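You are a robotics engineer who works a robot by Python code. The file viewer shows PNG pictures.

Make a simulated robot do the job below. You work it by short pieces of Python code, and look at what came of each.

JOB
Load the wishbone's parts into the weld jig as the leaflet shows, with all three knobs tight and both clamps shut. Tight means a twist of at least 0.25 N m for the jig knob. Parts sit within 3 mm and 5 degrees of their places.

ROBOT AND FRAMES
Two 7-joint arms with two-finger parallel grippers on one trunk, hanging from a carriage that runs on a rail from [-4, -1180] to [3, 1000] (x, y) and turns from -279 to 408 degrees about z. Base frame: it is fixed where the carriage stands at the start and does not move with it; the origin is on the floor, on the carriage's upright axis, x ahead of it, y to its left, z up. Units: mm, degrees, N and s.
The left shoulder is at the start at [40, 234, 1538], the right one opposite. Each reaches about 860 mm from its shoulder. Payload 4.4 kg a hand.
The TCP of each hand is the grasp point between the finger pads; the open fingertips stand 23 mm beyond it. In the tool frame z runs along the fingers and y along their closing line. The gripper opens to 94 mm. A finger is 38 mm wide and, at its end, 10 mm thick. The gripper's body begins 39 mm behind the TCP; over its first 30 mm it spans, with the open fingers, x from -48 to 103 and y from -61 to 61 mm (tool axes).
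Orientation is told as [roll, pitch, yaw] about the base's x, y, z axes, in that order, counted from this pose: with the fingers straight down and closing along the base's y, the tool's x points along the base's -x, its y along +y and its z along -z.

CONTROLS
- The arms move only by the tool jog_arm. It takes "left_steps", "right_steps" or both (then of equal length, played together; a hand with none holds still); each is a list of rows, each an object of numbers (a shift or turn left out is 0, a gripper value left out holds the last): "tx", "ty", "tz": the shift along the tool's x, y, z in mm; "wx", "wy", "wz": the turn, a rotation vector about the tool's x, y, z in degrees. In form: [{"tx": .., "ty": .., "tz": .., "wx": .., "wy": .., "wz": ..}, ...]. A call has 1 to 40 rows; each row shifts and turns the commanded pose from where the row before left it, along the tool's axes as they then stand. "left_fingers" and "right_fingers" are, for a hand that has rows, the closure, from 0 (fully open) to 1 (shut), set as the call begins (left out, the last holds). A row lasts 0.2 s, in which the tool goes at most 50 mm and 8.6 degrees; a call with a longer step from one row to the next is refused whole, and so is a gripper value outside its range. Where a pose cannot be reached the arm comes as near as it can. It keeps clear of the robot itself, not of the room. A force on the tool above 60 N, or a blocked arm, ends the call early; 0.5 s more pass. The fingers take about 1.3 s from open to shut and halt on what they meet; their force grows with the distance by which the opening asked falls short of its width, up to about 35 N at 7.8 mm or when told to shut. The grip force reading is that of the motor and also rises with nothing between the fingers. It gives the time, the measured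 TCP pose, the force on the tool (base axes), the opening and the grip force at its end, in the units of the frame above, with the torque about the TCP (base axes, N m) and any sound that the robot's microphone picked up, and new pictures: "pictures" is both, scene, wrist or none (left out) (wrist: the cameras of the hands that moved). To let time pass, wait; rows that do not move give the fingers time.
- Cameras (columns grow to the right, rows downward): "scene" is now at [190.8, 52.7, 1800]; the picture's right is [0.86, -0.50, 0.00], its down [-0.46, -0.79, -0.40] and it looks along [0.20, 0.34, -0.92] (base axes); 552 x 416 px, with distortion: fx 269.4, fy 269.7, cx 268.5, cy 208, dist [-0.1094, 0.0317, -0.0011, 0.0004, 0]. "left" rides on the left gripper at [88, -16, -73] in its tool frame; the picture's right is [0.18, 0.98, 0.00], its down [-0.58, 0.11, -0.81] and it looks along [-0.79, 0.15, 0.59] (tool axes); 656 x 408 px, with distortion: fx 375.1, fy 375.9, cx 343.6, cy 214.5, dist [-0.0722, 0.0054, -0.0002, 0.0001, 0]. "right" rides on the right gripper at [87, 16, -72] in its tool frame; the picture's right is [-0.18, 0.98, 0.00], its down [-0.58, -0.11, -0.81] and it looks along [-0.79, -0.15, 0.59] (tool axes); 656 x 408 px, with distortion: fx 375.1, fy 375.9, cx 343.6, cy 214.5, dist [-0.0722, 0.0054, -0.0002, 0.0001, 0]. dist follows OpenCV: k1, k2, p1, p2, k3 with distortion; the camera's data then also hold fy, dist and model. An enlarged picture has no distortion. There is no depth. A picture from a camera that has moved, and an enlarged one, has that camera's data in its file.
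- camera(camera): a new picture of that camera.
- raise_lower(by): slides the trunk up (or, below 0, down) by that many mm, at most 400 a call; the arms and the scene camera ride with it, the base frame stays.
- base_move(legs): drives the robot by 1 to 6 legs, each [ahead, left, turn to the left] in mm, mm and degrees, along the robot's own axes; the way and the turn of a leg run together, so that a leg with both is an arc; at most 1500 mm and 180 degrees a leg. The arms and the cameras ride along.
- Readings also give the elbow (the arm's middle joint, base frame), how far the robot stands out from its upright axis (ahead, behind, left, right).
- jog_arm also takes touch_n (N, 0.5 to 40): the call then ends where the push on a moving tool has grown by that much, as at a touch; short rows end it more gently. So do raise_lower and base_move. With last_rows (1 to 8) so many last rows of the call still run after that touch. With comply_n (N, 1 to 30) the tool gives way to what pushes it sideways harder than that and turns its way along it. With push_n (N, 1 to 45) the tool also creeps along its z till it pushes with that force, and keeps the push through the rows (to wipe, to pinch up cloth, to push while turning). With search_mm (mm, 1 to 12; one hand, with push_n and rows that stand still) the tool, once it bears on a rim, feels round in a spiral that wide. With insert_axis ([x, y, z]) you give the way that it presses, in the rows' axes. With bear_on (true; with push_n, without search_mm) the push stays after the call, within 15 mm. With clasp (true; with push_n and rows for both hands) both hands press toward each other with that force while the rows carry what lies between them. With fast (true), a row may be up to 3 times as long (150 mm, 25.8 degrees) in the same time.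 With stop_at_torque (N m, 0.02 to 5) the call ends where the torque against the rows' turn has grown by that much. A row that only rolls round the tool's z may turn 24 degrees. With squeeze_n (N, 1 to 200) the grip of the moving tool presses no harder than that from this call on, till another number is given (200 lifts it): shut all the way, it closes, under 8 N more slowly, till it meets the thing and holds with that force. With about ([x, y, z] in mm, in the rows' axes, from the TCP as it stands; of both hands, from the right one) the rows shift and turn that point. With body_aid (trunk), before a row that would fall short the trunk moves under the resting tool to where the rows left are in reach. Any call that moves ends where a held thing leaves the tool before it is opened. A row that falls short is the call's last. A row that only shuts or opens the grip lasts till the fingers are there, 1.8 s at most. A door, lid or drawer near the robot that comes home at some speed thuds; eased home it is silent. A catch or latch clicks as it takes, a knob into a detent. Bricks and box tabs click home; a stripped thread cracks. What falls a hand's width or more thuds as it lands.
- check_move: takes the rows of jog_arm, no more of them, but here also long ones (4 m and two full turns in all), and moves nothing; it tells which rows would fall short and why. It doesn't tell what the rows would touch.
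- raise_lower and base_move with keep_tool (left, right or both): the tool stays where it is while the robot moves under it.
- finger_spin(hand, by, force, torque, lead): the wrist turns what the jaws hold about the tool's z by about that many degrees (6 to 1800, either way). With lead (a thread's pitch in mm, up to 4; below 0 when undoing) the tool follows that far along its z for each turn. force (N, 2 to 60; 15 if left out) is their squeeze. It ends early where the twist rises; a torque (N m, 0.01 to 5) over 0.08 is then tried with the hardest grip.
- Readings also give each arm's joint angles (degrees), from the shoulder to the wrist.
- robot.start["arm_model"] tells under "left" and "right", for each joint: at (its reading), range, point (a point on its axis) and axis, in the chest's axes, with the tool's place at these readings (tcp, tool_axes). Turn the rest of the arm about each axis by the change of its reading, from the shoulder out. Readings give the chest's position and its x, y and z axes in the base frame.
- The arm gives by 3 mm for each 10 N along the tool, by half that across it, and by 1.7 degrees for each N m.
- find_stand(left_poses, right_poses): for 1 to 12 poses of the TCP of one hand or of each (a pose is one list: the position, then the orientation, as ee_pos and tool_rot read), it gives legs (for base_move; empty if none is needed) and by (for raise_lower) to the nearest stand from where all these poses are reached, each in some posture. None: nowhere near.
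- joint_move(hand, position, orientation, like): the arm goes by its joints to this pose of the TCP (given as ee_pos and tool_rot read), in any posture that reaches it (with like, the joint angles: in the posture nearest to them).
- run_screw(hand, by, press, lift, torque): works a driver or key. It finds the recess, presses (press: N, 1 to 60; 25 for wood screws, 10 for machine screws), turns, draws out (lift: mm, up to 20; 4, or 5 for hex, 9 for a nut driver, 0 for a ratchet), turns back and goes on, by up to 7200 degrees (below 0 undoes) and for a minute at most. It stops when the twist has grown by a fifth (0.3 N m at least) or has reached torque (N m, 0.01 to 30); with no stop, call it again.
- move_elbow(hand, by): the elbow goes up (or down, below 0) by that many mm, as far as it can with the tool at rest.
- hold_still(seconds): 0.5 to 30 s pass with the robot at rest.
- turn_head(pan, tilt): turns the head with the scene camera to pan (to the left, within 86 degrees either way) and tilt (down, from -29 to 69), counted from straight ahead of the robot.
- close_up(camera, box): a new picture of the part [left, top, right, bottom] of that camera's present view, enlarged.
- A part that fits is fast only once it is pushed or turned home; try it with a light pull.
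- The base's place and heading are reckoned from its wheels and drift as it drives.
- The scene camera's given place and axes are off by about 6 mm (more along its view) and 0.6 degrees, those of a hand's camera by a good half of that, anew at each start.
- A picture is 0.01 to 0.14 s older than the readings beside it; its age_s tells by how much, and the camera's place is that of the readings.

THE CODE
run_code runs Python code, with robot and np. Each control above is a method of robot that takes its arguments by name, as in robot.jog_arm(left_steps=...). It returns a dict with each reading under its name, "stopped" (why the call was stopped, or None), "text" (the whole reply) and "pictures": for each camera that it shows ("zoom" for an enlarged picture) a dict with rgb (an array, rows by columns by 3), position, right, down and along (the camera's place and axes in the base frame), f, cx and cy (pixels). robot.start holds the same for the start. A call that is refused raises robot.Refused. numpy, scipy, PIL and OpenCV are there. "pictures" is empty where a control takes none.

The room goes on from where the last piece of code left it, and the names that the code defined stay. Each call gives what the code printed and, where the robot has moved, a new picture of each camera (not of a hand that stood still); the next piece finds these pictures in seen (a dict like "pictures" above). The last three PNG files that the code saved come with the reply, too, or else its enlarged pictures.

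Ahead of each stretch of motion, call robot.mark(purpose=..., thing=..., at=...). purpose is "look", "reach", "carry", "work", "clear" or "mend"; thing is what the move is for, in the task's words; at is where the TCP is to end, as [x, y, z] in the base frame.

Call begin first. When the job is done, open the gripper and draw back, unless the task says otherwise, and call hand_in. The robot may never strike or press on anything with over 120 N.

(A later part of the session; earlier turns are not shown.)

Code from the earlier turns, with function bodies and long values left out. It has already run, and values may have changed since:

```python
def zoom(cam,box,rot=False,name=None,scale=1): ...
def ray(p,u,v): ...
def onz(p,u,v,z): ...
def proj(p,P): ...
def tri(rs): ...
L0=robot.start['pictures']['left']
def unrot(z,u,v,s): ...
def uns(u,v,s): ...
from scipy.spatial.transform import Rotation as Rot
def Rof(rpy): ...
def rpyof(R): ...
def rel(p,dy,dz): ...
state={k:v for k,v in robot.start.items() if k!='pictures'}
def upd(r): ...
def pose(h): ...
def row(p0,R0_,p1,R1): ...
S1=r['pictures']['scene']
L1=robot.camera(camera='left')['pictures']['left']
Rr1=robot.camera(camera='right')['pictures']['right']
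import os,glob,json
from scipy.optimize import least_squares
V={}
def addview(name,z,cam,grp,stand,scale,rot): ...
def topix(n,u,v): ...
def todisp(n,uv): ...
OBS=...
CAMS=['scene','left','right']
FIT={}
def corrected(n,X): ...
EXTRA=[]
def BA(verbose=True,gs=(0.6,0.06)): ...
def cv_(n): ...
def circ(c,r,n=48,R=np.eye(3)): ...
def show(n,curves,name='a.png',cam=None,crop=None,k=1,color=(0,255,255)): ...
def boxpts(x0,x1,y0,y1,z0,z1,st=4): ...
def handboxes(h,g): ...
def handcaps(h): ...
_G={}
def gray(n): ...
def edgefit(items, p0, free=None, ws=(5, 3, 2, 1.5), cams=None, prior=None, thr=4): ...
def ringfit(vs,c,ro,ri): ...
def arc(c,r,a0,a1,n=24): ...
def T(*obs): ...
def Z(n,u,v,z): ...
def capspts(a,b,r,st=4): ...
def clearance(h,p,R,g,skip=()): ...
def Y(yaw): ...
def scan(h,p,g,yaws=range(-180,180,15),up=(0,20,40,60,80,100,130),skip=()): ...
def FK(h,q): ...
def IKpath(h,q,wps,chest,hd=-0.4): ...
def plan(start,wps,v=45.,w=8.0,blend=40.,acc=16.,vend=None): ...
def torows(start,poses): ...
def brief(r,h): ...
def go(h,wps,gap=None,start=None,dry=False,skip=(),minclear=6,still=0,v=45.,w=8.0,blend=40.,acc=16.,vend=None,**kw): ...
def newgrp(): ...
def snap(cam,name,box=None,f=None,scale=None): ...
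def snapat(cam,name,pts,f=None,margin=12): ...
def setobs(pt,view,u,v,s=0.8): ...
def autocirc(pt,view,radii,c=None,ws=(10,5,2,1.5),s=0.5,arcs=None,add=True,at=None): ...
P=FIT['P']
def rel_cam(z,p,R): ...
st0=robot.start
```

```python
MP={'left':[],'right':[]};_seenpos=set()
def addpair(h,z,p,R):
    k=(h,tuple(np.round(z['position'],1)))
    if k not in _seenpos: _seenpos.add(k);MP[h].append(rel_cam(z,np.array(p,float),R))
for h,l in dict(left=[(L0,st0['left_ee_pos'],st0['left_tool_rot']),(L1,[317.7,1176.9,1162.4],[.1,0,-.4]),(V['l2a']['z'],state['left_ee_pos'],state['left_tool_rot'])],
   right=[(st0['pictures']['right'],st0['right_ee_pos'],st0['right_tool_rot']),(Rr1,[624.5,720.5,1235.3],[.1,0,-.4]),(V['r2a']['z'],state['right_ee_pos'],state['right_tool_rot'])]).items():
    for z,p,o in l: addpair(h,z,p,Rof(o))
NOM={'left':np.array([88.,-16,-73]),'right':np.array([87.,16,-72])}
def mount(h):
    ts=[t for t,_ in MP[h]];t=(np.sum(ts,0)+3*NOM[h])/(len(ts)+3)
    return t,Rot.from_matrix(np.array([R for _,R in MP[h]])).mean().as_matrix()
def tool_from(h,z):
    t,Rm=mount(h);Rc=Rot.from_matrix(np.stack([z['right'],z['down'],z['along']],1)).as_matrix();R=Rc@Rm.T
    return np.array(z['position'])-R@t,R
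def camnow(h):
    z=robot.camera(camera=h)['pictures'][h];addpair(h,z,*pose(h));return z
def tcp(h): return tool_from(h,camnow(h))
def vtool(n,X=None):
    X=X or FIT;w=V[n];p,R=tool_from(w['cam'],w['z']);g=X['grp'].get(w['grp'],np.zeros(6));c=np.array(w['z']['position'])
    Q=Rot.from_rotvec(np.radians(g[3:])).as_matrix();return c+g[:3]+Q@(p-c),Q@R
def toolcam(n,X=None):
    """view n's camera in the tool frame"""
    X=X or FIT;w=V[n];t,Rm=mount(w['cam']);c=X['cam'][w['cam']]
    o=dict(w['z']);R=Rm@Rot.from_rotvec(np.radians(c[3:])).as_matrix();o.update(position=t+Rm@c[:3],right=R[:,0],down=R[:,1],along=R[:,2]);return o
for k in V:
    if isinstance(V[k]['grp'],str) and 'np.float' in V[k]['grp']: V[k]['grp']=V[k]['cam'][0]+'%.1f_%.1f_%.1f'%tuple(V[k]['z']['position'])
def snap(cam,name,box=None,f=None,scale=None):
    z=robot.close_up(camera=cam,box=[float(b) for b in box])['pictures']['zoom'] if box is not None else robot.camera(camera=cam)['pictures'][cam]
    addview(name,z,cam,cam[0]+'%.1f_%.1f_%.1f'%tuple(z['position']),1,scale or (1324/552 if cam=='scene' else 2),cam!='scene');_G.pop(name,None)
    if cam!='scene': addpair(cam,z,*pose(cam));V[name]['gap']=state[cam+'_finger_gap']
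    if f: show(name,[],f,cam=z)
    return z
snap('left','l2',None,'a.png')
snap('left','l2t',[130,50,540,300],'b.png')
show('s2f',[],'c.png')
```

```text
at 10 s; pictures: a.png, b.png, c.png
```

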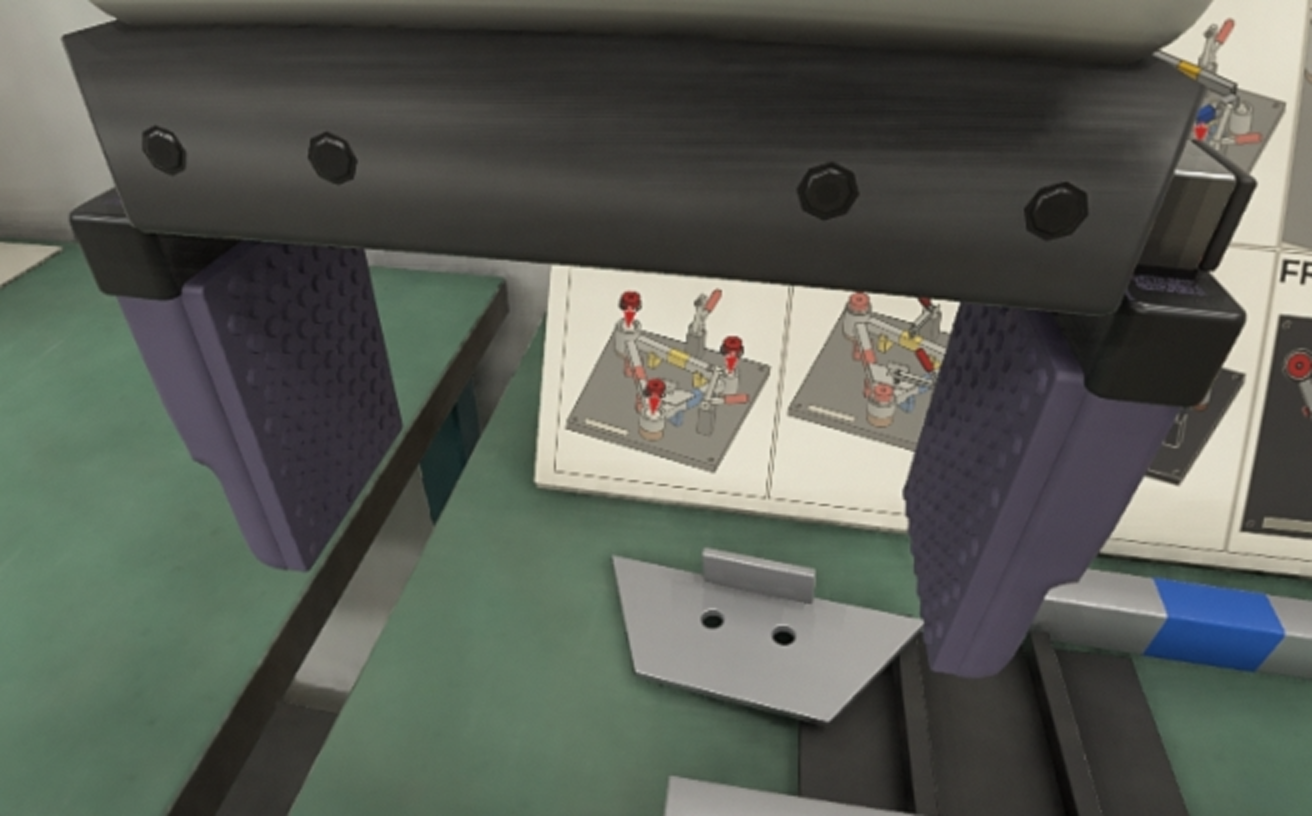

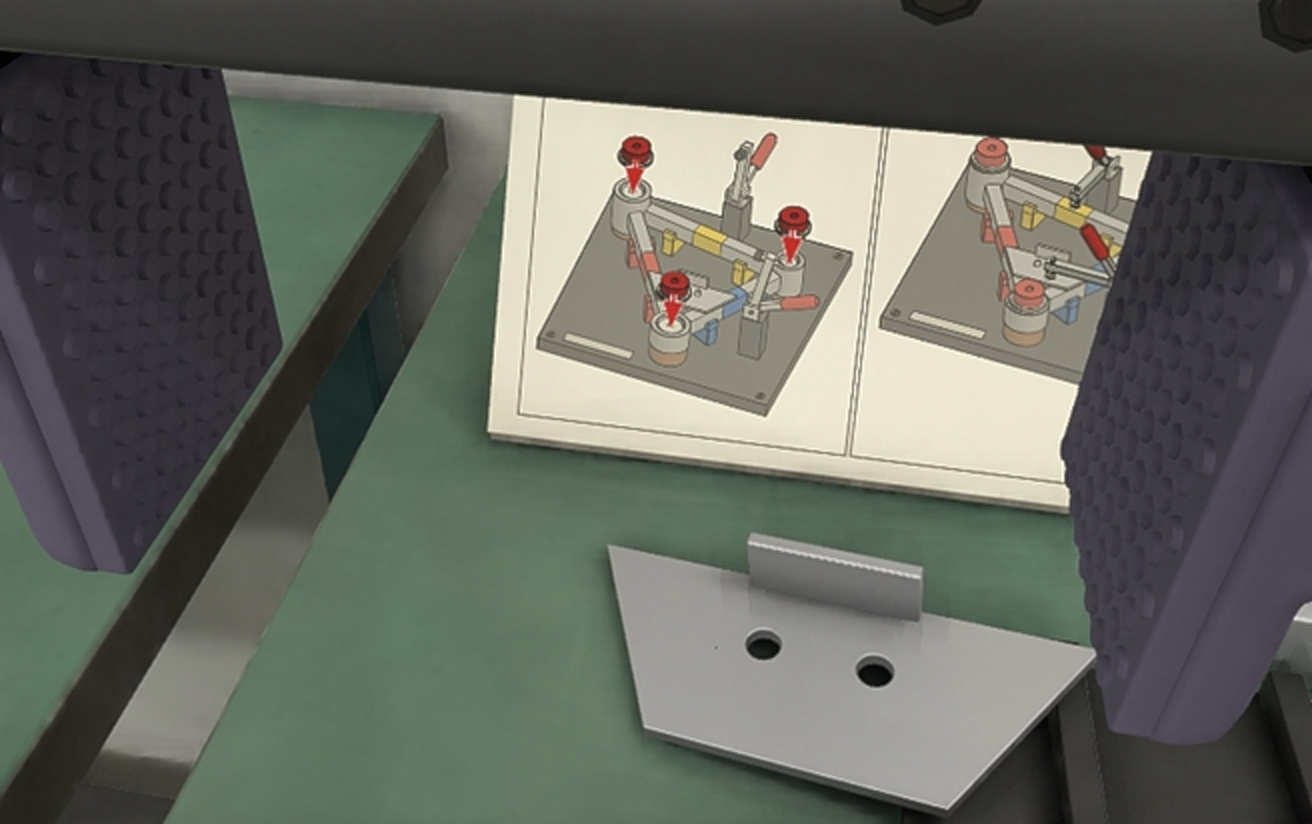

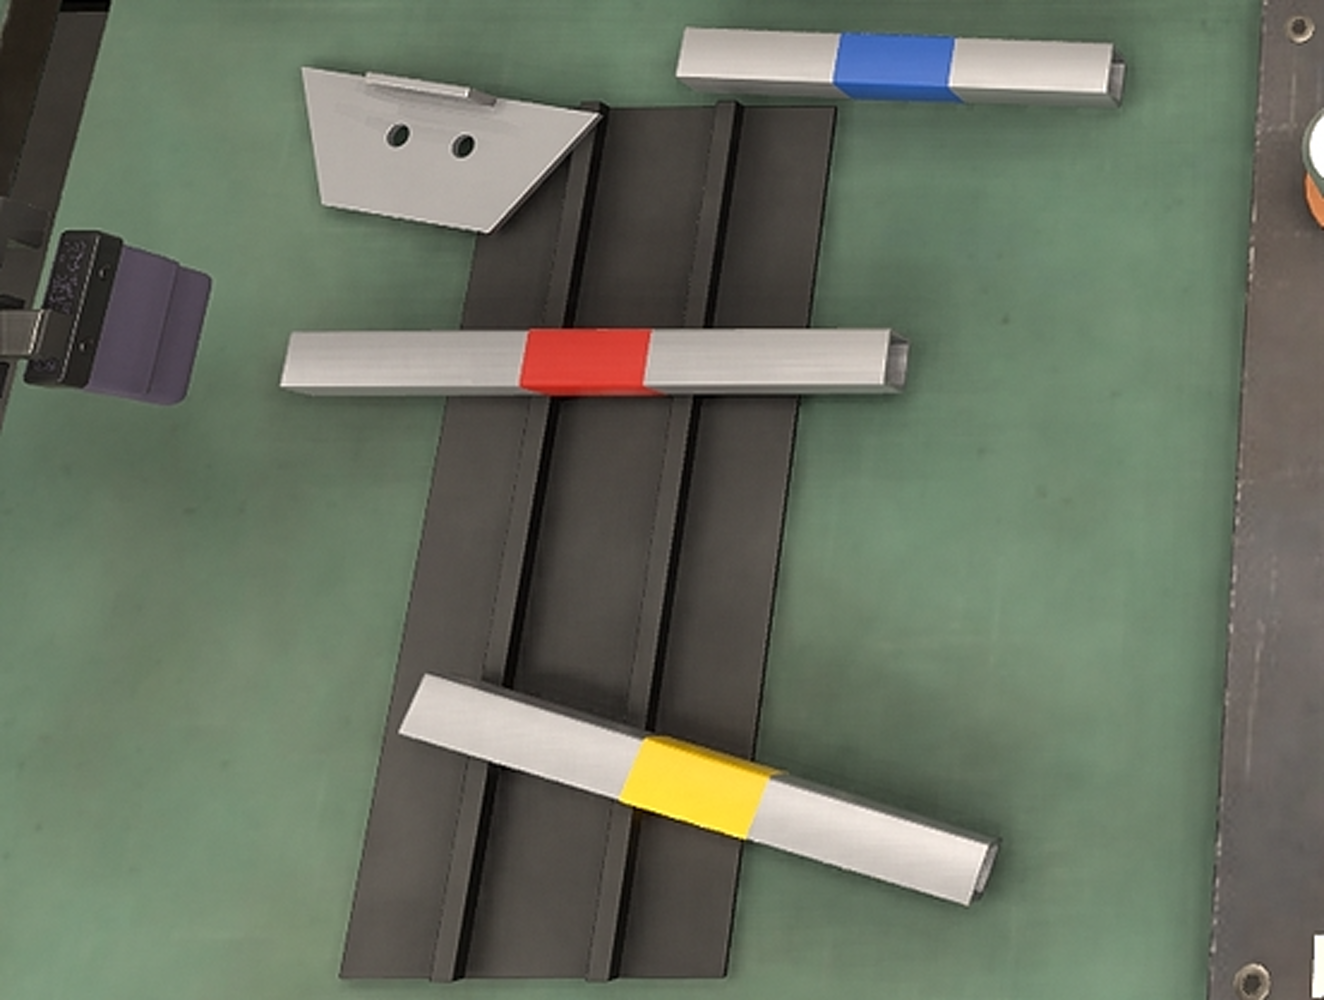

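```python
AUX0=np.array([27,24,42,-47,18.5,23,0.5]);AUXS=np.array([1.5,5,5,3,.7,.7,.7])
TOBS=[('l2',lambda a,g:[a[0],a[2],a[3]],164,150,1),('l2',lambda a,g:[a[0],a[1],a[3]],332,158,1),('l2',lambda a,g:[a[0],-a[1],a[3]],828,191,1),('l2',lambda a,g:[a[0],-a[2],a[3]],1056,211,1),
('r2',lambda a,g:[a[0],a[2],a[3]],260,255,1),('r2',lambda a,g:[a[0],a[1],a[3]],455,236,1),('r2',lambda a,g:[a[0],-a[1],a[3]],880,201,1),('r2',lambda a,g:[a[0],-a[2],a[3]],1028,190,1),
('l2t',lambda a,g:[a[4],g/2+a[6],a[5]],129,573,1.5),('l2t',lambda a,g:[-a[4],g/2+a[6],a[5]],281,352,2),('l2t',lambda a,g:[a[4],-g/2-a[6],a[5]],1110,730,1.5),
('r2a',lambda a,g:[a[4],g/2+a[6],a[5]],381,556,2),('r2a',lambda a,g:[a[4],-g/2-a[6],a[5]],983,457,2),('r2a',lambda a,g:[-a[4],-g/2-a[6],a[5]],869,257,2.5)]
def BA(verbose=True,gs=(0.4,0.05)):
    names=[n for n in OBS if OBS[n]];grps=sorted({V[o[0]]['grp'] for n in names for o in OBS[n]});NA=len(AUX0);k0=21+NA
    def unpack(x):
        X={'cam':{c:x[6*i:6*i+6] for i,c in enumerate(CAMS)},'base':x[18:21],'aux':x[21:k0]}
        X['grp']={g:x[k0+6*i:k0+6+6*i] for i,g in enumerate(grps)};k=k0+6*len(grps)
        X['P']={n:x[k+3*i:k+3*i+3] for i,n in enumerate(names)};return X
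    x0=np.r_[np.concatenate([FIT['cam'][c] for c in CAMS]),FIT['base'],FIT.get('aux',AUX0),np.concatenate([FIT['grp'].get(g,np.zeros(6)) for g in grps]),np.zeros(3*len(names))];k=k0+6*len(grps)
    for i,n in enumerate(names):
        x0[k+3*i:k+3*i+3]=FIT['P'][n] if n in FIT['P'] else INIT[n] if n in INIT else tri([ray(cv_(o[0]),*topix(*o[:3])) for o in OBS[n]])[0]
    xi=x0[k:].copy()
    byv={}
    for n in names:
        for o in OBS[n]: byv.setdefault(o[0],[]).append((n,topix(*o[:3]),o[3] if len(o)>3 else 0.8))
    byv={v:([n for n,_,_ in l],np.array([u for _,u,_ in l]),np.array([s for _,_,s in l])[:,None]) for v,l in byv.items()}
    MT={h:mount(h) for h in('left','right')}
    def parts(x):
        X=unpack(x);r=[]
        for vn,(ns,u,s) in byv.items(): r.append(((proj(corrected(vn,X),[X['P'][n] for n in ns])-u)/s).ravel())
        tc={}
        for vn,f,u,v,s in TOBS:
            if vn not in tc:
                t,Rm=MT[V[vn]['cam']];c=X['cam'][V[vn]['cam']];o=dict(V[vn]['z']);R=Rm@Rot.from_rotvec(np.radians(c[3:])).as_matrix();o.update(position=t+Rm@c[:3],right=R[:,0],down=R[:,1],along=R[:,2]);tc[vn]=o
            r.append((proj(tc[vn],f(X['aux'],V[vn]['gap']))[0]-topix(vn,u,v))/s)
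        r+=[X['cam']['scene']/[3,3,5,.4,.4,.4],X['cam']['left']/[2,2,2.5,.25,.25,.25],X['cam']['right']/[2,2,2.5,.25,.25,.25],X['base']/[6,6,.4],(X['aux']-AUX0)/AUXS,(x[k:]-xi)/200]
        for g in grps: r.append(X['grp'][g]/np.repeat((1.0,0.15) if g=='s0' else (0.4,0.04) if g[0]=='s' else gs,3))
        for f in EXTRA: r.append(np.atleast_1d(f(X)))
        return r
    res=lambda x:np.concatenate(parts(x))
    s=least_squares(res,x0,loss='soft_l1',f_scale=2,x_scale='jac',max_nfev=25,ftol=1e-5);X=unpack(s.x);FIT.clear();FIT.update(X)
    FIT['sd']=unpack(np.sqrt(np.diag(np.linalg.inv(s.jac.T@s.jac))))
    if verbose:
        print('cost',round(s.cost,1),len(s.fun),{c:X['cam'][c].round(2) for c in CAMS},X['base'].round(2),X['aux'].round(1));r=parts(s.x)
        print('big',[(n,v,e.round(1)) for (v,(ns,u,_)),rr in zip(byv.items(),r) for n,e in zip(ns,rr.reshape(-1,2)) if np.abs(e).max()>2.5],'tool',np.abs(np.concatenate(r[len(byv):len(byv)+len(TOBS)])).max().round(1))
    return X
INIT={}
def pr(*ns):
    for n in ns: print(n,FIT['P'][n].round(1),FIT['sd']['P'][n].round(1))
for k,uv in dict(gh1=(487,244),gh2=(685,291),gc1=(212,69),gc2=(1077,256),gc3=(275,390),gc4=(813,537),tab1=(459,64),tab2=(764,126),red1=(372,689)).items(): setobs(k,'l2a',*uv)
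for k,uv in dict(gh1=(397,135),gh2=(463,146),gc1=(302,67),gc2=(599,114),gc3=(322,204),gc4=(487,232),tab1=(364,80),tab2=(468,97),red1=(290,333),red2=(280,385),red3=(889,329),red4=(884,385),
   blu1=(686,28),blu2=(677,76),blu3=(1112,44),blu4=(1108,93),yel1=(426,674),yel2=(399,732),yel3=(990,845),yel4=(968,905),bFL=(1299,28),bNL=(1251,982)).items(): setobs(k,'s2f',*uv)
setobs('red3','tA1',893,336);setobs('red4','tA1',890,386);setobs('yel3','tA1',989,803);INIT.update(red3=[336.6,953,896],red4=[317.5,952,896])
EXTRA.append(lambda X:(np.array([X['P'][n][2] for n in('red2','red3','red4')])-X['P']['red1'][2])/0.4)
setobs('k1','r2b',870,390,1.5)
autocirc('slS','r2a',[20.7,14.0],at=(662,635));autocirc('slM','r2a',[25.7,18.1],at=(654,92))
for v in('kA1','sB','lC'): autocirc('slS',v,[20.7,14.0],ws=(3,2,1.5))
for v in('kA1','sB'): autocirc('slM',v,[25.7,18.1],ws=(3,2,1.5))
for v in('kB1','sB','s2e'): autocirc('slB',v,[27.5,20.4],ws=(3,2,1.5))
for pt,v in(('bFL','s2a'),('bFR','s2b'),('bNL','s2c'),('bNR','s2d')): autocirc(pt,v,[6.],ws=(3,2,1.5))
for pt,v in(('stA','s2a'),('stB','s2b'),('stC','s2c'),('stC','s2d')): autocirc(pt,v,[3.2],ws=(2,1.5))
for v in('s2c','s2d'): autocirc('pinR',v,[2.4],ws=(2,1.5))
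for k in('k1','k2','k3'): autocirc(k,'s2e',[4.8],ws=(3,2,1.5))
import time;t=time.time();BA();print(time.time()-t)
pr('slS','slM','slB','stA','stB','stC','bFL','bFR','k1','k2','k3')
```

```text
slS r2a shift [ 0.33 -0.49  0.35] r [19.84 13.24] res 0.23 92
slM r2a shift [ 0.38 -0.14  0.42] r [24.91 17.16] res 0.23 87
slS kA1 shift [ 0.    0.17 -0.05] r [20.62 14.16] res 0.25 95
slS sB shift [-0.02  0.13  0.05] r [20.73 14.24] res 0.01 99
slS lC shift [0.15 0.04 0.1 ] r [20.84 13.96] res 0.23 92
slM kA1 shift [-0.06  0.36 -0.17] r [25.67 18.02] res 0.23 97
slM sB shift [-0.21  0.01 -0.07] r [25.64 18.16] res 0.23 99
slB kB1 shift [-0.05  0.12 -0.04] r [27.55 20.43] res 0.23 99
slB sB shift [-0.16  0.08  0.03] r [27.51 20.33] res 0.04 99
slB s2e shift [ 0.18 -0.28  0.1 ] r [27.56 20.59] res 0.24 97
bFL s2a shift [ 0.73 -0.5   0.14] r [5.65] res 0.16 43
bFR s2b shift [ 0.26 -0.02  0.08] r [5.74] res 0.08 50
bNL s2c shift [ 0.28 -0.14 -0.05] r [5.89] res 0.03 48
bNR s2d shift [ 0.15 -0.28  0.05] r [5.79] res 0.24 50
stA s2a shift [ 0.89 -0.22  0.19] r [3.35] res 0.18 46
stB s2b shift [ 0.39 -0.06  0.08] r [2.72] res 0.07 50
stC s2c shift [ 0.14 -0.18 -0.  ] r [3.] res 0.03 50
stC s2d shift [ 0.17 -0.2  -0.  ] r [2.99] res 0.07 48
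pinR s2c shift [ 0.46 -0.57  0.05] r [2.48] res 0.11 50
pinR s2d shift [ 0.43 -0.66  0.06] r [2.48] res 0.11 50
k1 s2e shift [-0.19 -0.07  0.  ] r [4.88] res 0.24 49
k2 s2e shift [-0.08  0.12 -0.06] r [4.62] res 0.14 46
k3 s2e shift [ 0.02  0.04 -0.03] r [4.39] res 0.03 50
cost 31.2 546 {'scene': array([ 0.83,  2.88, -1.89,  0.14, -0.33,  0.07]), 'left': array([-0.45, -0.58,  3.06,  0.  , -0.08, -0.01]), 'right': array([ 0.97,  0.59, -8.11,  0.13, -0.03,  0.4 ])} [-1.21 -2.55  0.01] [ 26.1  21.6  39.3 -48.   18.3  23.1   0.8]
big [] tool 0.7
14.27193307876587
slS [453.2 450.6 908. ] [0.7 1.1 1.5]
slM [500.5 317.8 918.4] [0.8 1.4 1.5]
slB [178.7 401.8 890.4] [0.8 1.1 1.7]
stA [392.5 783.5 961.6] [0.8 0.7 1.5]
stB [343.8 540.3 957.1] [0.7 0.9 1.6]
stC [157.5 648.5 948.3] [0.7 0.7 2.1]
bFL [453.3 812.6 879.3] [0.9 0.7 1.6]
bFR [452.5 502.2 879.3] [0.8 1.1 1.6]
k1 [314.4 381.2 880.8] [0.7 1.2 1.5]
k2 [244.4 305.3 880.8] [0.8 1.3 1.5]
k3 [138.1 160.9 880.8] [1.  1.6 1.5]
at 10 s; pictures: none, as the robot has not moved
```

```python
P=FIT['P'];st=vtool('r2a');print(st[0].round(2),rpyof(st[1]).round(2),tcp('right')[0].round(2))
tg=P['slS']+[0,0,-3]
robot.mark(purpose='reach',thing='small sleeve',at=tg.round(0).tolist())
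r=go('right',[(tg,Y(-60))],start=st,v=30,acc=12,vend=8)
def grip(h,gap=0,**kw):
    r=upd(robot.jog_arm(**{h+'_steps':[{}],h+'_fingers':float(np.clip(1-gap/94,0,1))},**kw));brief(r,h);return r
print('at',tcp('right')[0].round(2),rpyof(tcp('right')[1]).round(2))
r=grip('right')
print('at',tcp('right')[0].round(2),rpyof(tcp('right')[1]).round(2))
snap('right','r3',[200,60,490,300],'a.png');
```

```text
[452.52 451.08 986.02] [  0.24  -0.18 -60.08] [452.48 451.04 986.11]
6 rows; clearance (66.4, 'c1post') ; every row is in reach
t 11.7 stopped None | right [452.2, 451.3, 904.6] [-0.3, 0.1, -60.1] F [1.2, -0.4, -0.7] T [0.04, -0.03, 0.02] gap 66.2 grip 0.1 
   q [57.8, 41.3, -102.6, 89.6, -117.6, 58.2, -61.2] elbow [292.3, 238.5, 1252.8]
    {"right joints allow a turn about the tool's z of": [270.0, -120.0]}
at [451.4  451.44 904.04] [ -0.36   0.05 -60.14]
t 13.2 stopped None | right [452.4, 451.5, 904.9] [-0.2, 0.2, -60.0] F [-0.7, 0.9, 3.4] T [0.02, -0.08, -0.01] gap 41.3 grip 34.9 
   q [57.7, 41.4, -102.6, 89.7, -117.8, 57.9, -61.1] elbow [290.9, 234.3, 1249.8]
    {'left_mean force': [0.03, 0.04, -0.18], 'right_mean force': [-0.58, 0.28, 1.26], "right joints allow a turn about the tool's z of": [270.0, -120.0]}
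at [451.89 451.16 904.02] [ -0.11   0.17 -60.01]
at 13 s; pictures: scene, right, a.png
```

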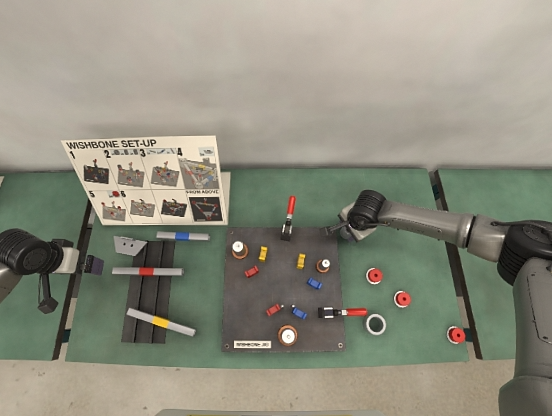

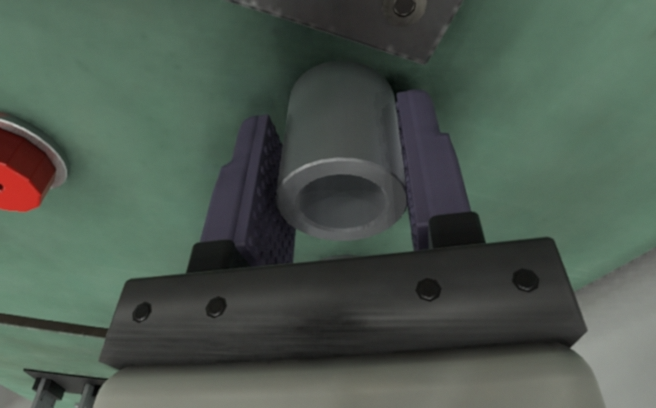

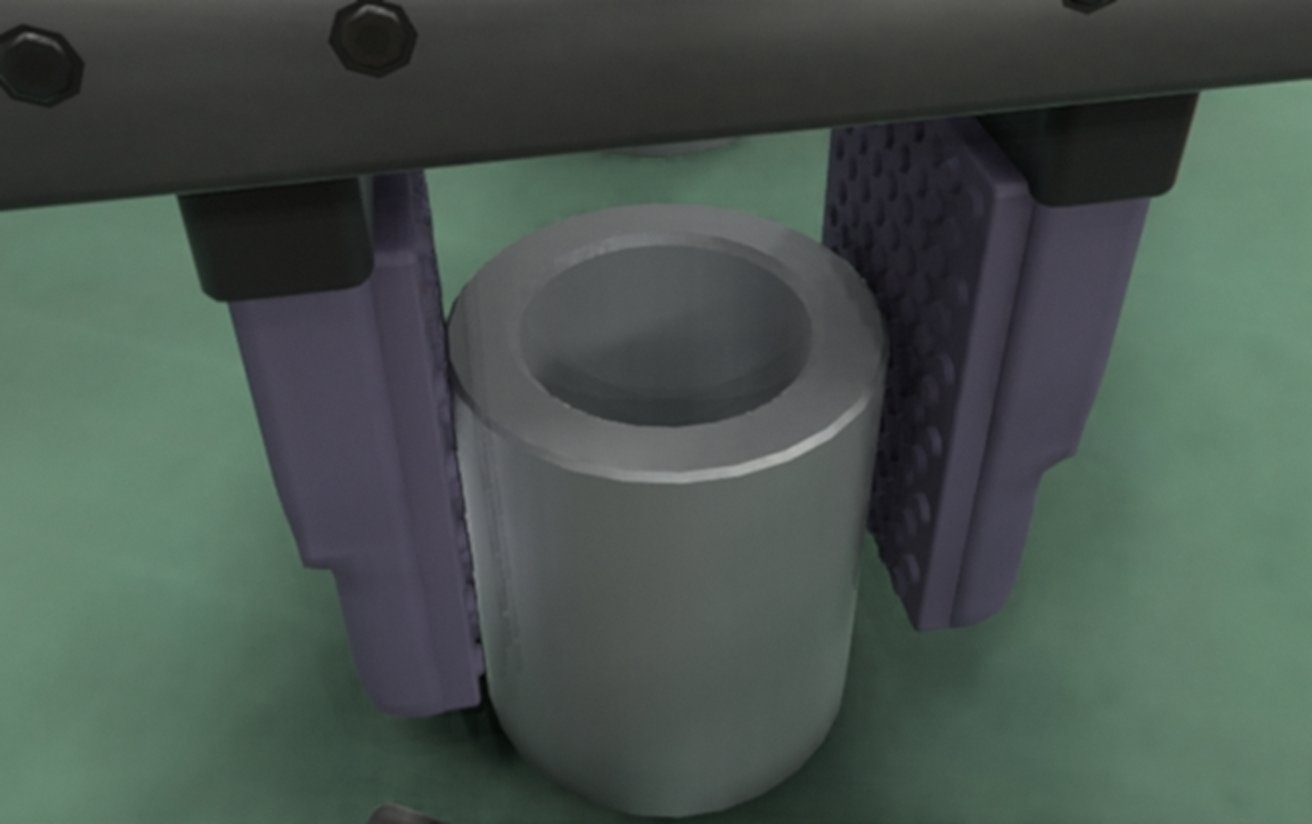

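```python
CH={}
def applyrows(st,rows):
    p,R=st;p=np.array(p,float)
    for r in rows:
        p=p+R@np.array([r.get('tx',0),r.get('ty',0),r.get('tz',0)]);R=R@Rot.from_rotvec([r.get('wx',0),r.get('wy',0),r.get('wz',0)],degrees=True).as_matrix()
    return p,R
CH['right']=applyrows((np.array([452,452,985.]),Y(-60)),[row(*st,tg,Y(-60))]);CH['left']=tcp('left')
print(CH['right'][0].round(2),rpyof(CH['right'][1]).round(2))
LOG=[]
def go(h,wps,gap=None,dry=False,skip=(),minclear=6,still=0,v=45.,w=8.0,blend=40.,acc=16.,vend=None,check=True,**kw):
    st=CH[h];ps=plan(st,wps,v,w,blend,acc,vend);rows=torows(st,ps)+[{} for _ in range(still)]
    g=max(gap or 0,state[h+'_finger_gap']);cl=min(clearance(h,p,R,g,skip) for p,R in ps)
    ck=robot.check_move(**{h+'_steps':rows})['text'] if check else 'unchecked'
    print(len(rows),'rows; clearance',cl,';',ck)
    if dry: return ps
    assert cl[0]>=minclear and (not check or 'every row is in reach' in ck),'not run'
    a={h+'_steps':rows}
    if gap is not None: a[h+'_fingers']=float(np.clip(1-gap/94,0,1))
    r=upd(robot.jog_arm(**a,**kw));brief(r,h);after(h,r,ps[-1]);return r
def after(h,r,end):
    t=tcp(h)
    CH[h]=t if r['stopped'] or end is None else end
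    e=t[0]-CH[h][0];er=Rot.from_matrix(t[1]@CH[h][1].T).as_rotvec(degrees=True);LOG.append((h,t[0],e,er))
    print('   tcp',t[0].round(2),rpyof(t[1]).round(2),'minus cmd',e.round(2),er.round(2))
def heldring(view,ro,ri,c0,H=None):
    C=toolcam(view)
    def Rm(p): return Rot.from_rotvec([p[3],p[4],0],degrees=True).as_matrix()
    it=[(view,lambda p:circ(p[:3],ro+p[5],R=Rm(p))),(view,lambda p:circ(p[:3],ri+p[6],R=Rm(p)))]
    if H: it.append((view,lambda p:p[:3]+arc([0,0,H],ro-.3,-65,65)@Rm(p).T))
    p,e,k=edgefit(it,list(c0)+[0,0,0,0],ws=(12,6,3,2),cams={view:C},prior=lambda q:np.r_[q[3:5]*1,q[5:]*5,q[1]*0.5],thr=2)
    print('held',p.round(2),e,k);return p,[f(p) for _,f in it],C
p,cs,C=heldring('r3',20.7,14.0,[0,0,-4],48.5);show('r3',cs,'a.png',cam=C)
t=tcp('right');print('expected',(t[1].T@(P['slS']-t[0])).round(2))
```

```text
[452.29 451.59 903.94] [ -0.24   0.18 -59.92]
held [ 0.82  0.04 -4.75  0.11  0.08 -0.16 -0.2 ] 0.19948962576583906 100
expected [-1.12  0.89 -3.95]
at 13 s; pictures: a.png
```

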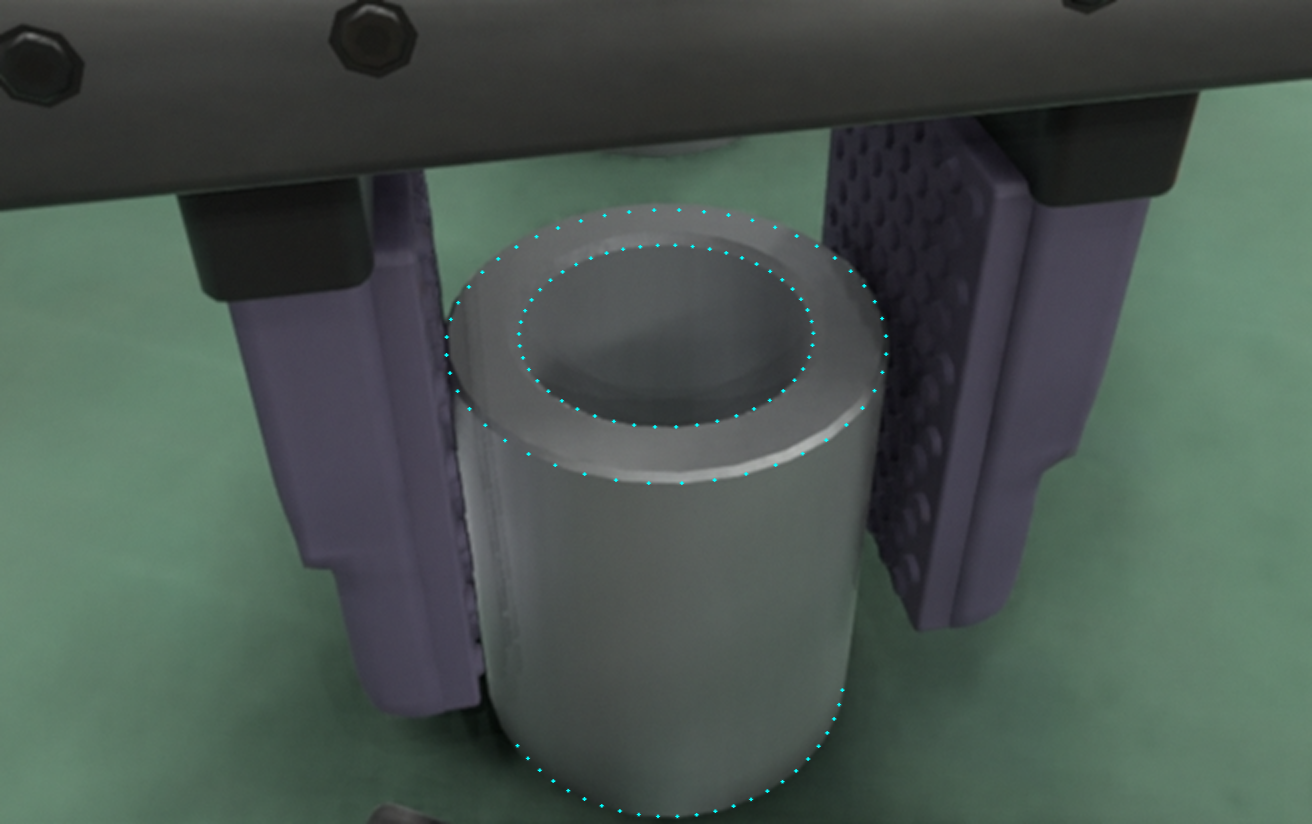

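```python
snap('right','r3b',[330,0,470,80]);autocirc('bFR','r3b',[2.9],ws=(8,4,2),add=False)
show('r3b',[circ(P['bFR'],5.8),circ(P['bFR'],3)],'b.png',k=.5)
B=P['stB']
robot.mark(purpose='carry',thing='small sleeve',at=[344,540,940])
c=CH['right'][0]
r=go('right',[(c+[0,0,45],Y(-60)),((B[0]+35,B[1]-28,1015),Y(-60)),((B[0],B[1],1010),Y(-60))],v=40,vend=10)
snap('right','r4',None,'a.png');
```

```text
bFR r3b shift [-0.62  0.42 -0.35] r [3.06] res 0.25 40
8 rows; clearance (61.5, 'c2arm') ; every row is in reach
t 15.2 stopped None | right [343.2, 539.7, 1009.5] [-0.1, 0.0, -60.0] F [0.1, 0.2, -3.2] T [0.02, 0.0, 0.01] gap 41.3 grip 34.9 
   q [61.3, 42.3, -102.6, 122.0, -125.9, 76.0, -33.7] elbow [296.1, 231.7, 1269.7]
    {"right joints allow a turn about the tool's z of": [250.0, -160.0]}
   tcp [ 342.44  539.75 1009.88] [ -0.15   0.03 -60.05] minus cmd [-1.36 -0.55 -0.12] [-0.04  0.14 -0.05]
at 15 s; pictures: scene, right, b.png, a.png
```

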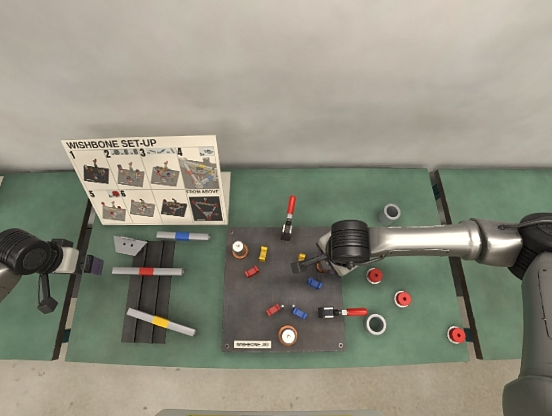

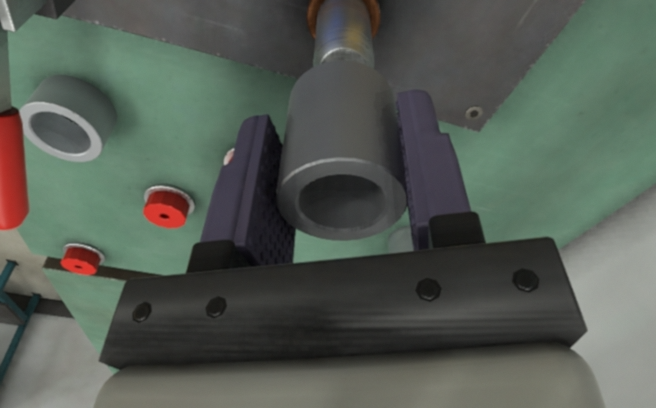

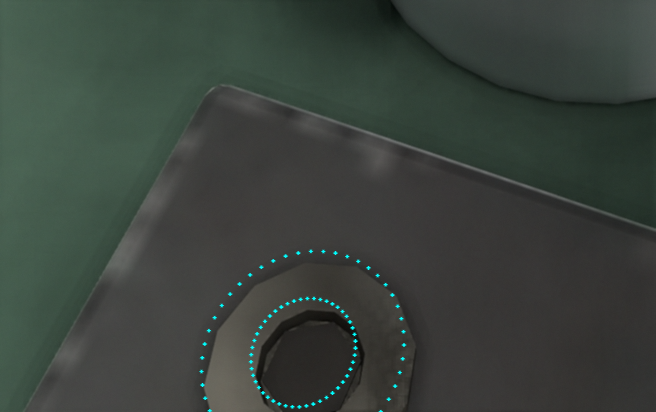

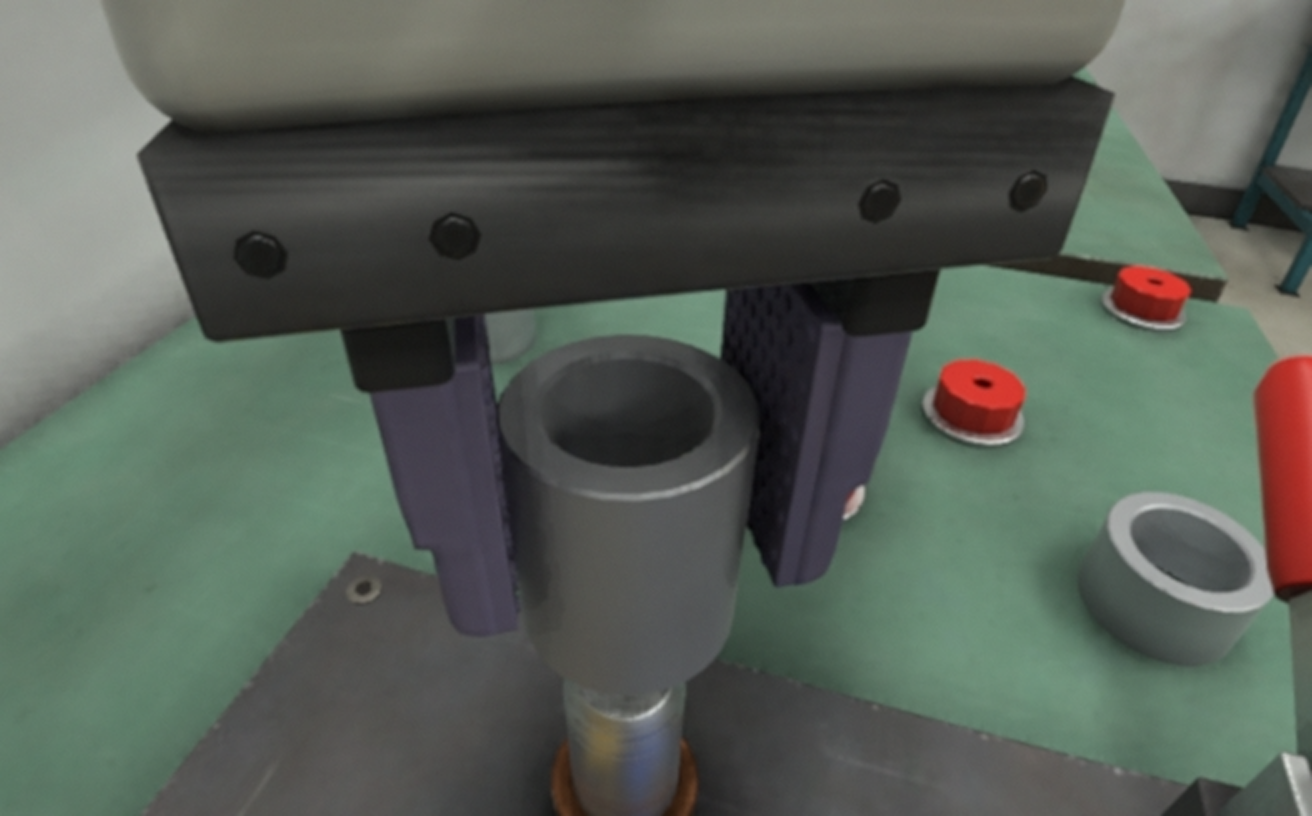

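```python
setobs('bFR','r3b',619,731,3)
snapat('right','r4a',[P['bFR']],margin=40);autocirc('bFR','r4a',[5.8],ws=(6,3,2),s=1)
snapat('right','r4b',[P['slB'],P['k2'],P['k3']],margin=40);autocirc('slB','r4b',[27.5,20.4],ws=(5,3,2))
autocirc('k2','r4b',[4.6],ws=(3,2));autocirc('k3','r4b',[4.6],ws=(3,2))
snap('right','r4c',[270,0,420,110])
BA();P=FIT['P'];pr('stB','stA','slM','slB');B=P['stB']
t=vtool('r4c');print(t[0].round(2),rpyof(t[1]).round(2),FIT['grp'][V['r4c']['grp']].round(2))
show('r4c',[circ([B[0],B[1],893],19.3),circ([B[0],B[1],893],13.5),circ([B[0],B[1],B[2]-15],10.5),t[0]+circ([0,0,44.5],20.5)@t[1].T],'a.png')
```

```text
bFR r4a shift [-0.27  0.32 -0.37] r [5.91] res 0.23 50
slB r4b shift [-0.75  0.48 -0.05] r [27.81 19.86] res 0.23 93
k2 r4b shift [-0.62  0.33 -0.31] r [4.06] res 0.06 50
k3 r4b shift [-0.66  0.24  0.01] r [3.89] res 0.26 50
cost 32.6 568 {'scene': array([ 0.61,  2.8 , -1.73,  0.14, -0.32,  0.09]), 'left': array([-0.42, -0.62,  3.47, -0.01, -0.09,  0.02]), 'right': array([ 1.25,  0.76, -7.68,  0.16, -0.04,  0.42])} [-1.42 -2.63  0.02] [ 26.1  21.5  39.1 -47.9  18.2  23.1   0.7]
big [] tool 0.8
stB [343.9 540.4 956.8] [0.6 0.9 1.5]
stA [392.6 783.6 961.4] [0.7 0.7 1.4]
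slM [500.5 317.9 918. ] [0.6 1.3 1.4]
slB [178.6 402.  890.3] [0.6 1.  1.3]
[ 342.56  539.59 1009.87] [ -0.14   0.02 -60.05] [ 0.1  -0.15 -0.02 -0.01 -0.01  0.01]
at 15 s; pictures: a.png
```

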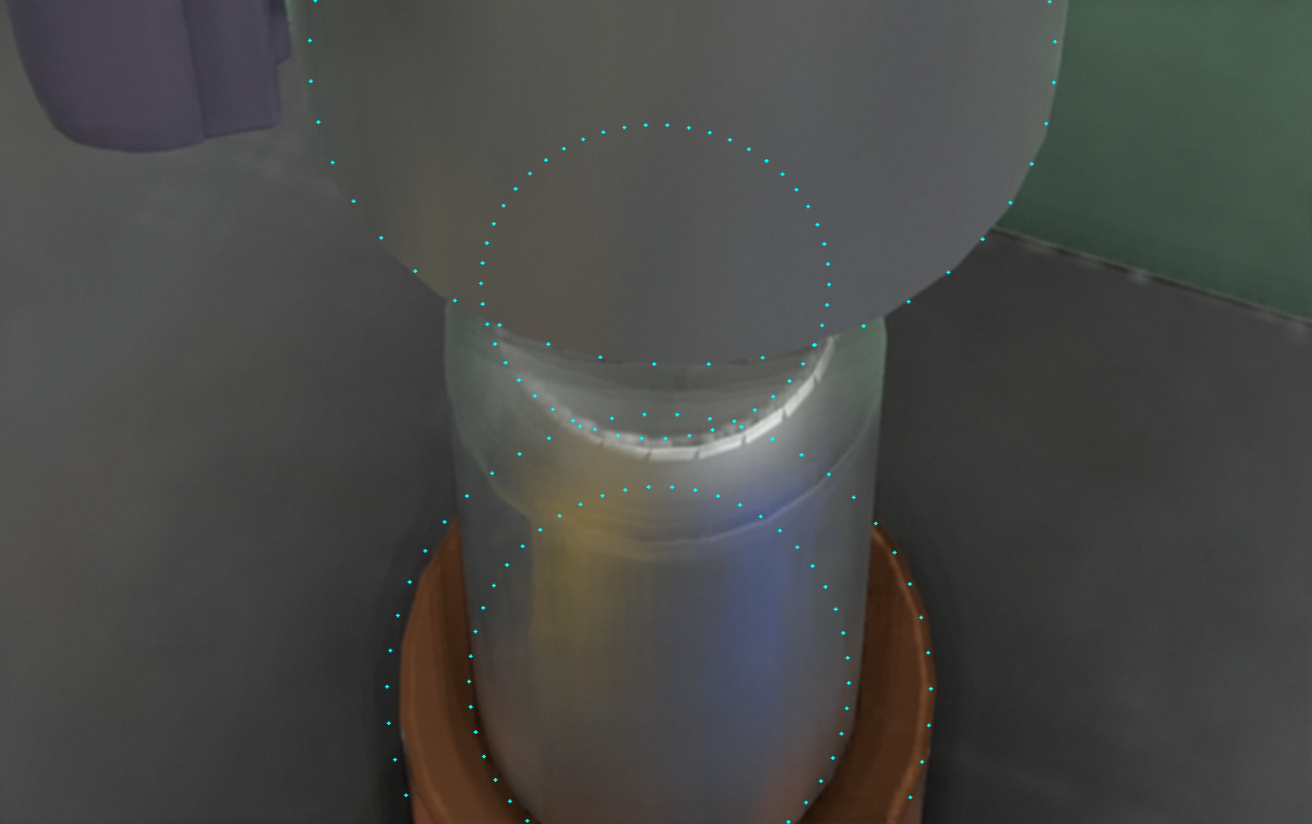

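```python
r=go('right',[((344.0,540.4,995),Y(-60)),((344.0,540.4,935.5),Y(-60))],v=10,acc=10,touch_n=9,check=False)
```

```text
9 rows; clearance (54.0, 'c2post') ; unchecked
t 19.0 stopped stopped in row 9 (right hand): the force on the tool changed by as much as was asked; the commanded pose now lies on the row's line, as far along as the tool got | right [343.0, 540.3, 938.7] [-0.1, 0.1, -60.0] F [-2.3, -0.4, -1.3] T [0.03, 0.03, -0.03] gap 41.3 grip 35.7 
   q [55.2, 39.3, -104.5, 112.2, -131.3, 69.6, -36.1] elbow [290.8, 244.2, 1234.1]
    {"right joints allow a turn about the tool's z of": [250.0, -160.0], 'stopped in row 9 (right hand)': "the force on the tool changed by as much as was asked; the commanded pose now lies on the row's line, as far along as the tool got"}
   tcp [343.21 541.46 938.35] [ -0.08   0.12 -60.06] minus cmd [0. 0. 0.] [0. 0. 0.]
at 19 s; pictures: scene, right
```

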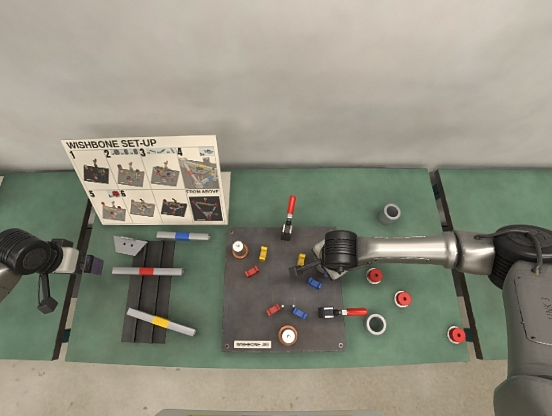

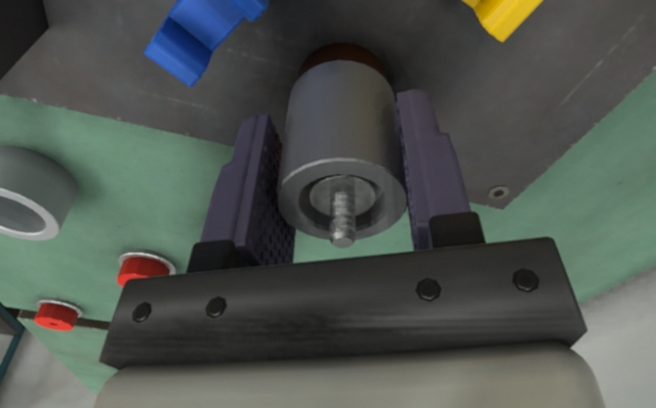

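```python
CH['right']=(np.array([344.0,540.4,938.35]),Y(-60))
def go(h,wps,gap=None,dry=False,skip=(),minclear=6,still=0,pre=0,v=45.,w=8.0,blend=40.,acc=16.,vend=None,check=True,**kw):
    st=CH[h];ps=plan(st,wps,v,w,blend,acc,vend);rows=[{} for _ in range(pre)]+torows(st,ps)+[{} for _ in range(still)]
    g=max(gap or 0,state[h+'_finger_gap']);cl=min(clearance(h,p,R,g,skip) for p,R in ps)
    ck=robot.check_move(**{h+'_steps':rows})['text'] if check else 'unchecked'
    print(len(rows),'rows; clearance',cl,';',ck)
    if dry: return ps
    assert cl[0]>=minclear and (not check or 'every row is in reach' in ck),'not run'
    a={h+'_steps':rows}
    if gap is not None: a[h+'_fingers']=float(np.clip(1-gap/94,0,1))
    r=upd(robot.jog_arm(**a,**kw));brief(r,h);after(h,r,[st]+ps);return r
def after(h,r,ps):
    t=tcp(h)
    if ps is None: CH[h]=t
    elif r['stopped']:
        best=None
        for (a,A),(b,Bq) in zip(ps[:-1],ps[1:]):
            for s in np.linspace(0,1,101):
                q=a+s*(b-a);Q=A@Rot.from_rotvec(s*Rot.from_matrix(A.T@Bq).as_rotvec()).as_matrix();d=np.linalg.norm(q-t[0])**2+(np.degrees(Rot.from_matrix(Q.T@t[1]).magnitude())*.5)**2
                if best is None or d<best[0]: best=(d,q,Q)
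        CH[h]=best[1:]
    else: CH[h]=ps[-1]
    e=t[0]-CH[h][0];er=Rot.from_matrix(t[1]@CH[h][1].T).as_rotvec(degrees=True);LOG.append((h,t[0],e,er))
    print('   tcp',t[0].round(2),rpyof(t[1]).round(2),'minus cmd',e.round(2),er.round(2))
def brief(r,h):
    print('t',r.get('t'),'stopped',r['stopped'] and r['stopped'][:110],'|',h,r[h+'_ee_pos'],r[h+'_tool_rot'],'F',r[h+'_contact_force'],'T',r[h+'_torque'],'gap',r[h+'_finger_gap'],'grip',r[h+'_grasp_force'],'\n   q',r[h+'_joint angles'],'elbow',r[h+'_elbow'])
    known=('stopped','text','t','pictures','trunk travel left (down, up)','robot x, y, heading','stands out','chest position','chest axes','head pan, tilt')
    ex={k:v for k,v in r.items() if k not in known and not k.startswith('stopped in') and not any(k==hh+'_'+s for hh in('left','right') for s in('ee_pos','tool_rot','contact_force','torque','finger_gap','grasp_force','joint angles','elbow'))}
    if ex: print('   ',ex)
snap('right','r5a',[290,160,400,260]);snap('right','r5b',[450,150,550,230]);snap('right','r5c',[130,0,290,100]);snap('right','r5d',[440,0,560,70])
autocirc('bFR','r5b',[5.8],ws=(6,3,2),s=1)
show('r5a',[circ(B,3.0),circ(B-[0,0,15],10.5)],'b.png',k=.6)
M=P['slM'];c=CH['right'][0]
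robot.mark(purpose='clear',thing='small sleeve',at=[344,540,1000])
r=go('right',[(c+[0,0,62],Y(-60))],gap=76,pre=1,dry=True)
robot.mark(purpose='reach',thing='tall sleeve',at=[500,318,913])
r=go('right',[(c+[0,0,75],Y(-60)),((M[0]-12,M[1]+17,1000),Y(-60)),((M[0],M[1],968),Y(-60))],gap=76,pre=1,vend=10,blend=30)
snapat('right','r6',np.r_[circ(M,27),circ(M-[0,0,60],27)]);autocirc('slM','r6',[25.7,18.1],ws=(8,4,2))
show('r6',[circ(M,25.7),circ(M,18.1),circ(M-[0,0,59],25.7)],'a.png',k=.6)
```

```text
bFR r5b shift [ 0.31  1.08 -0.69] r [5.91] res 0.26 50
5 rows; clearance (58.0, 'c2post') ; every row is in reach
13 rows; clearance (58.2, 'c2post') ; every row is in reach
t 22.9 stopped None | right [499.1, 317.4, 969.8] [-0.2, 0.1, -60.0] F [-0.8, -1.0, 0.3] T [-0.01, 0.02, -0.02] gap 76.2 grip 0.0 
   q [63.5, 53.4, -98.4, 84.5, -104.5, 59.6, -84.1] elbow [258.2, 179.3, 1304.1]
    {"right joints allow a turn about the tool's z of": [260.0, -90.0]}
   tcp [500.4  317.59 970.03] [ -0.08   0.12 -59.99] minus cmd [-0.08 -0.28  2.03] [0.06 0.13 0.01]
slM r6 shift [-0.03  0.99 -0.68] r [26.18 18.1 ] res 0.31 98
at 23 s; pictures: scene, right, b.png, a.png
```

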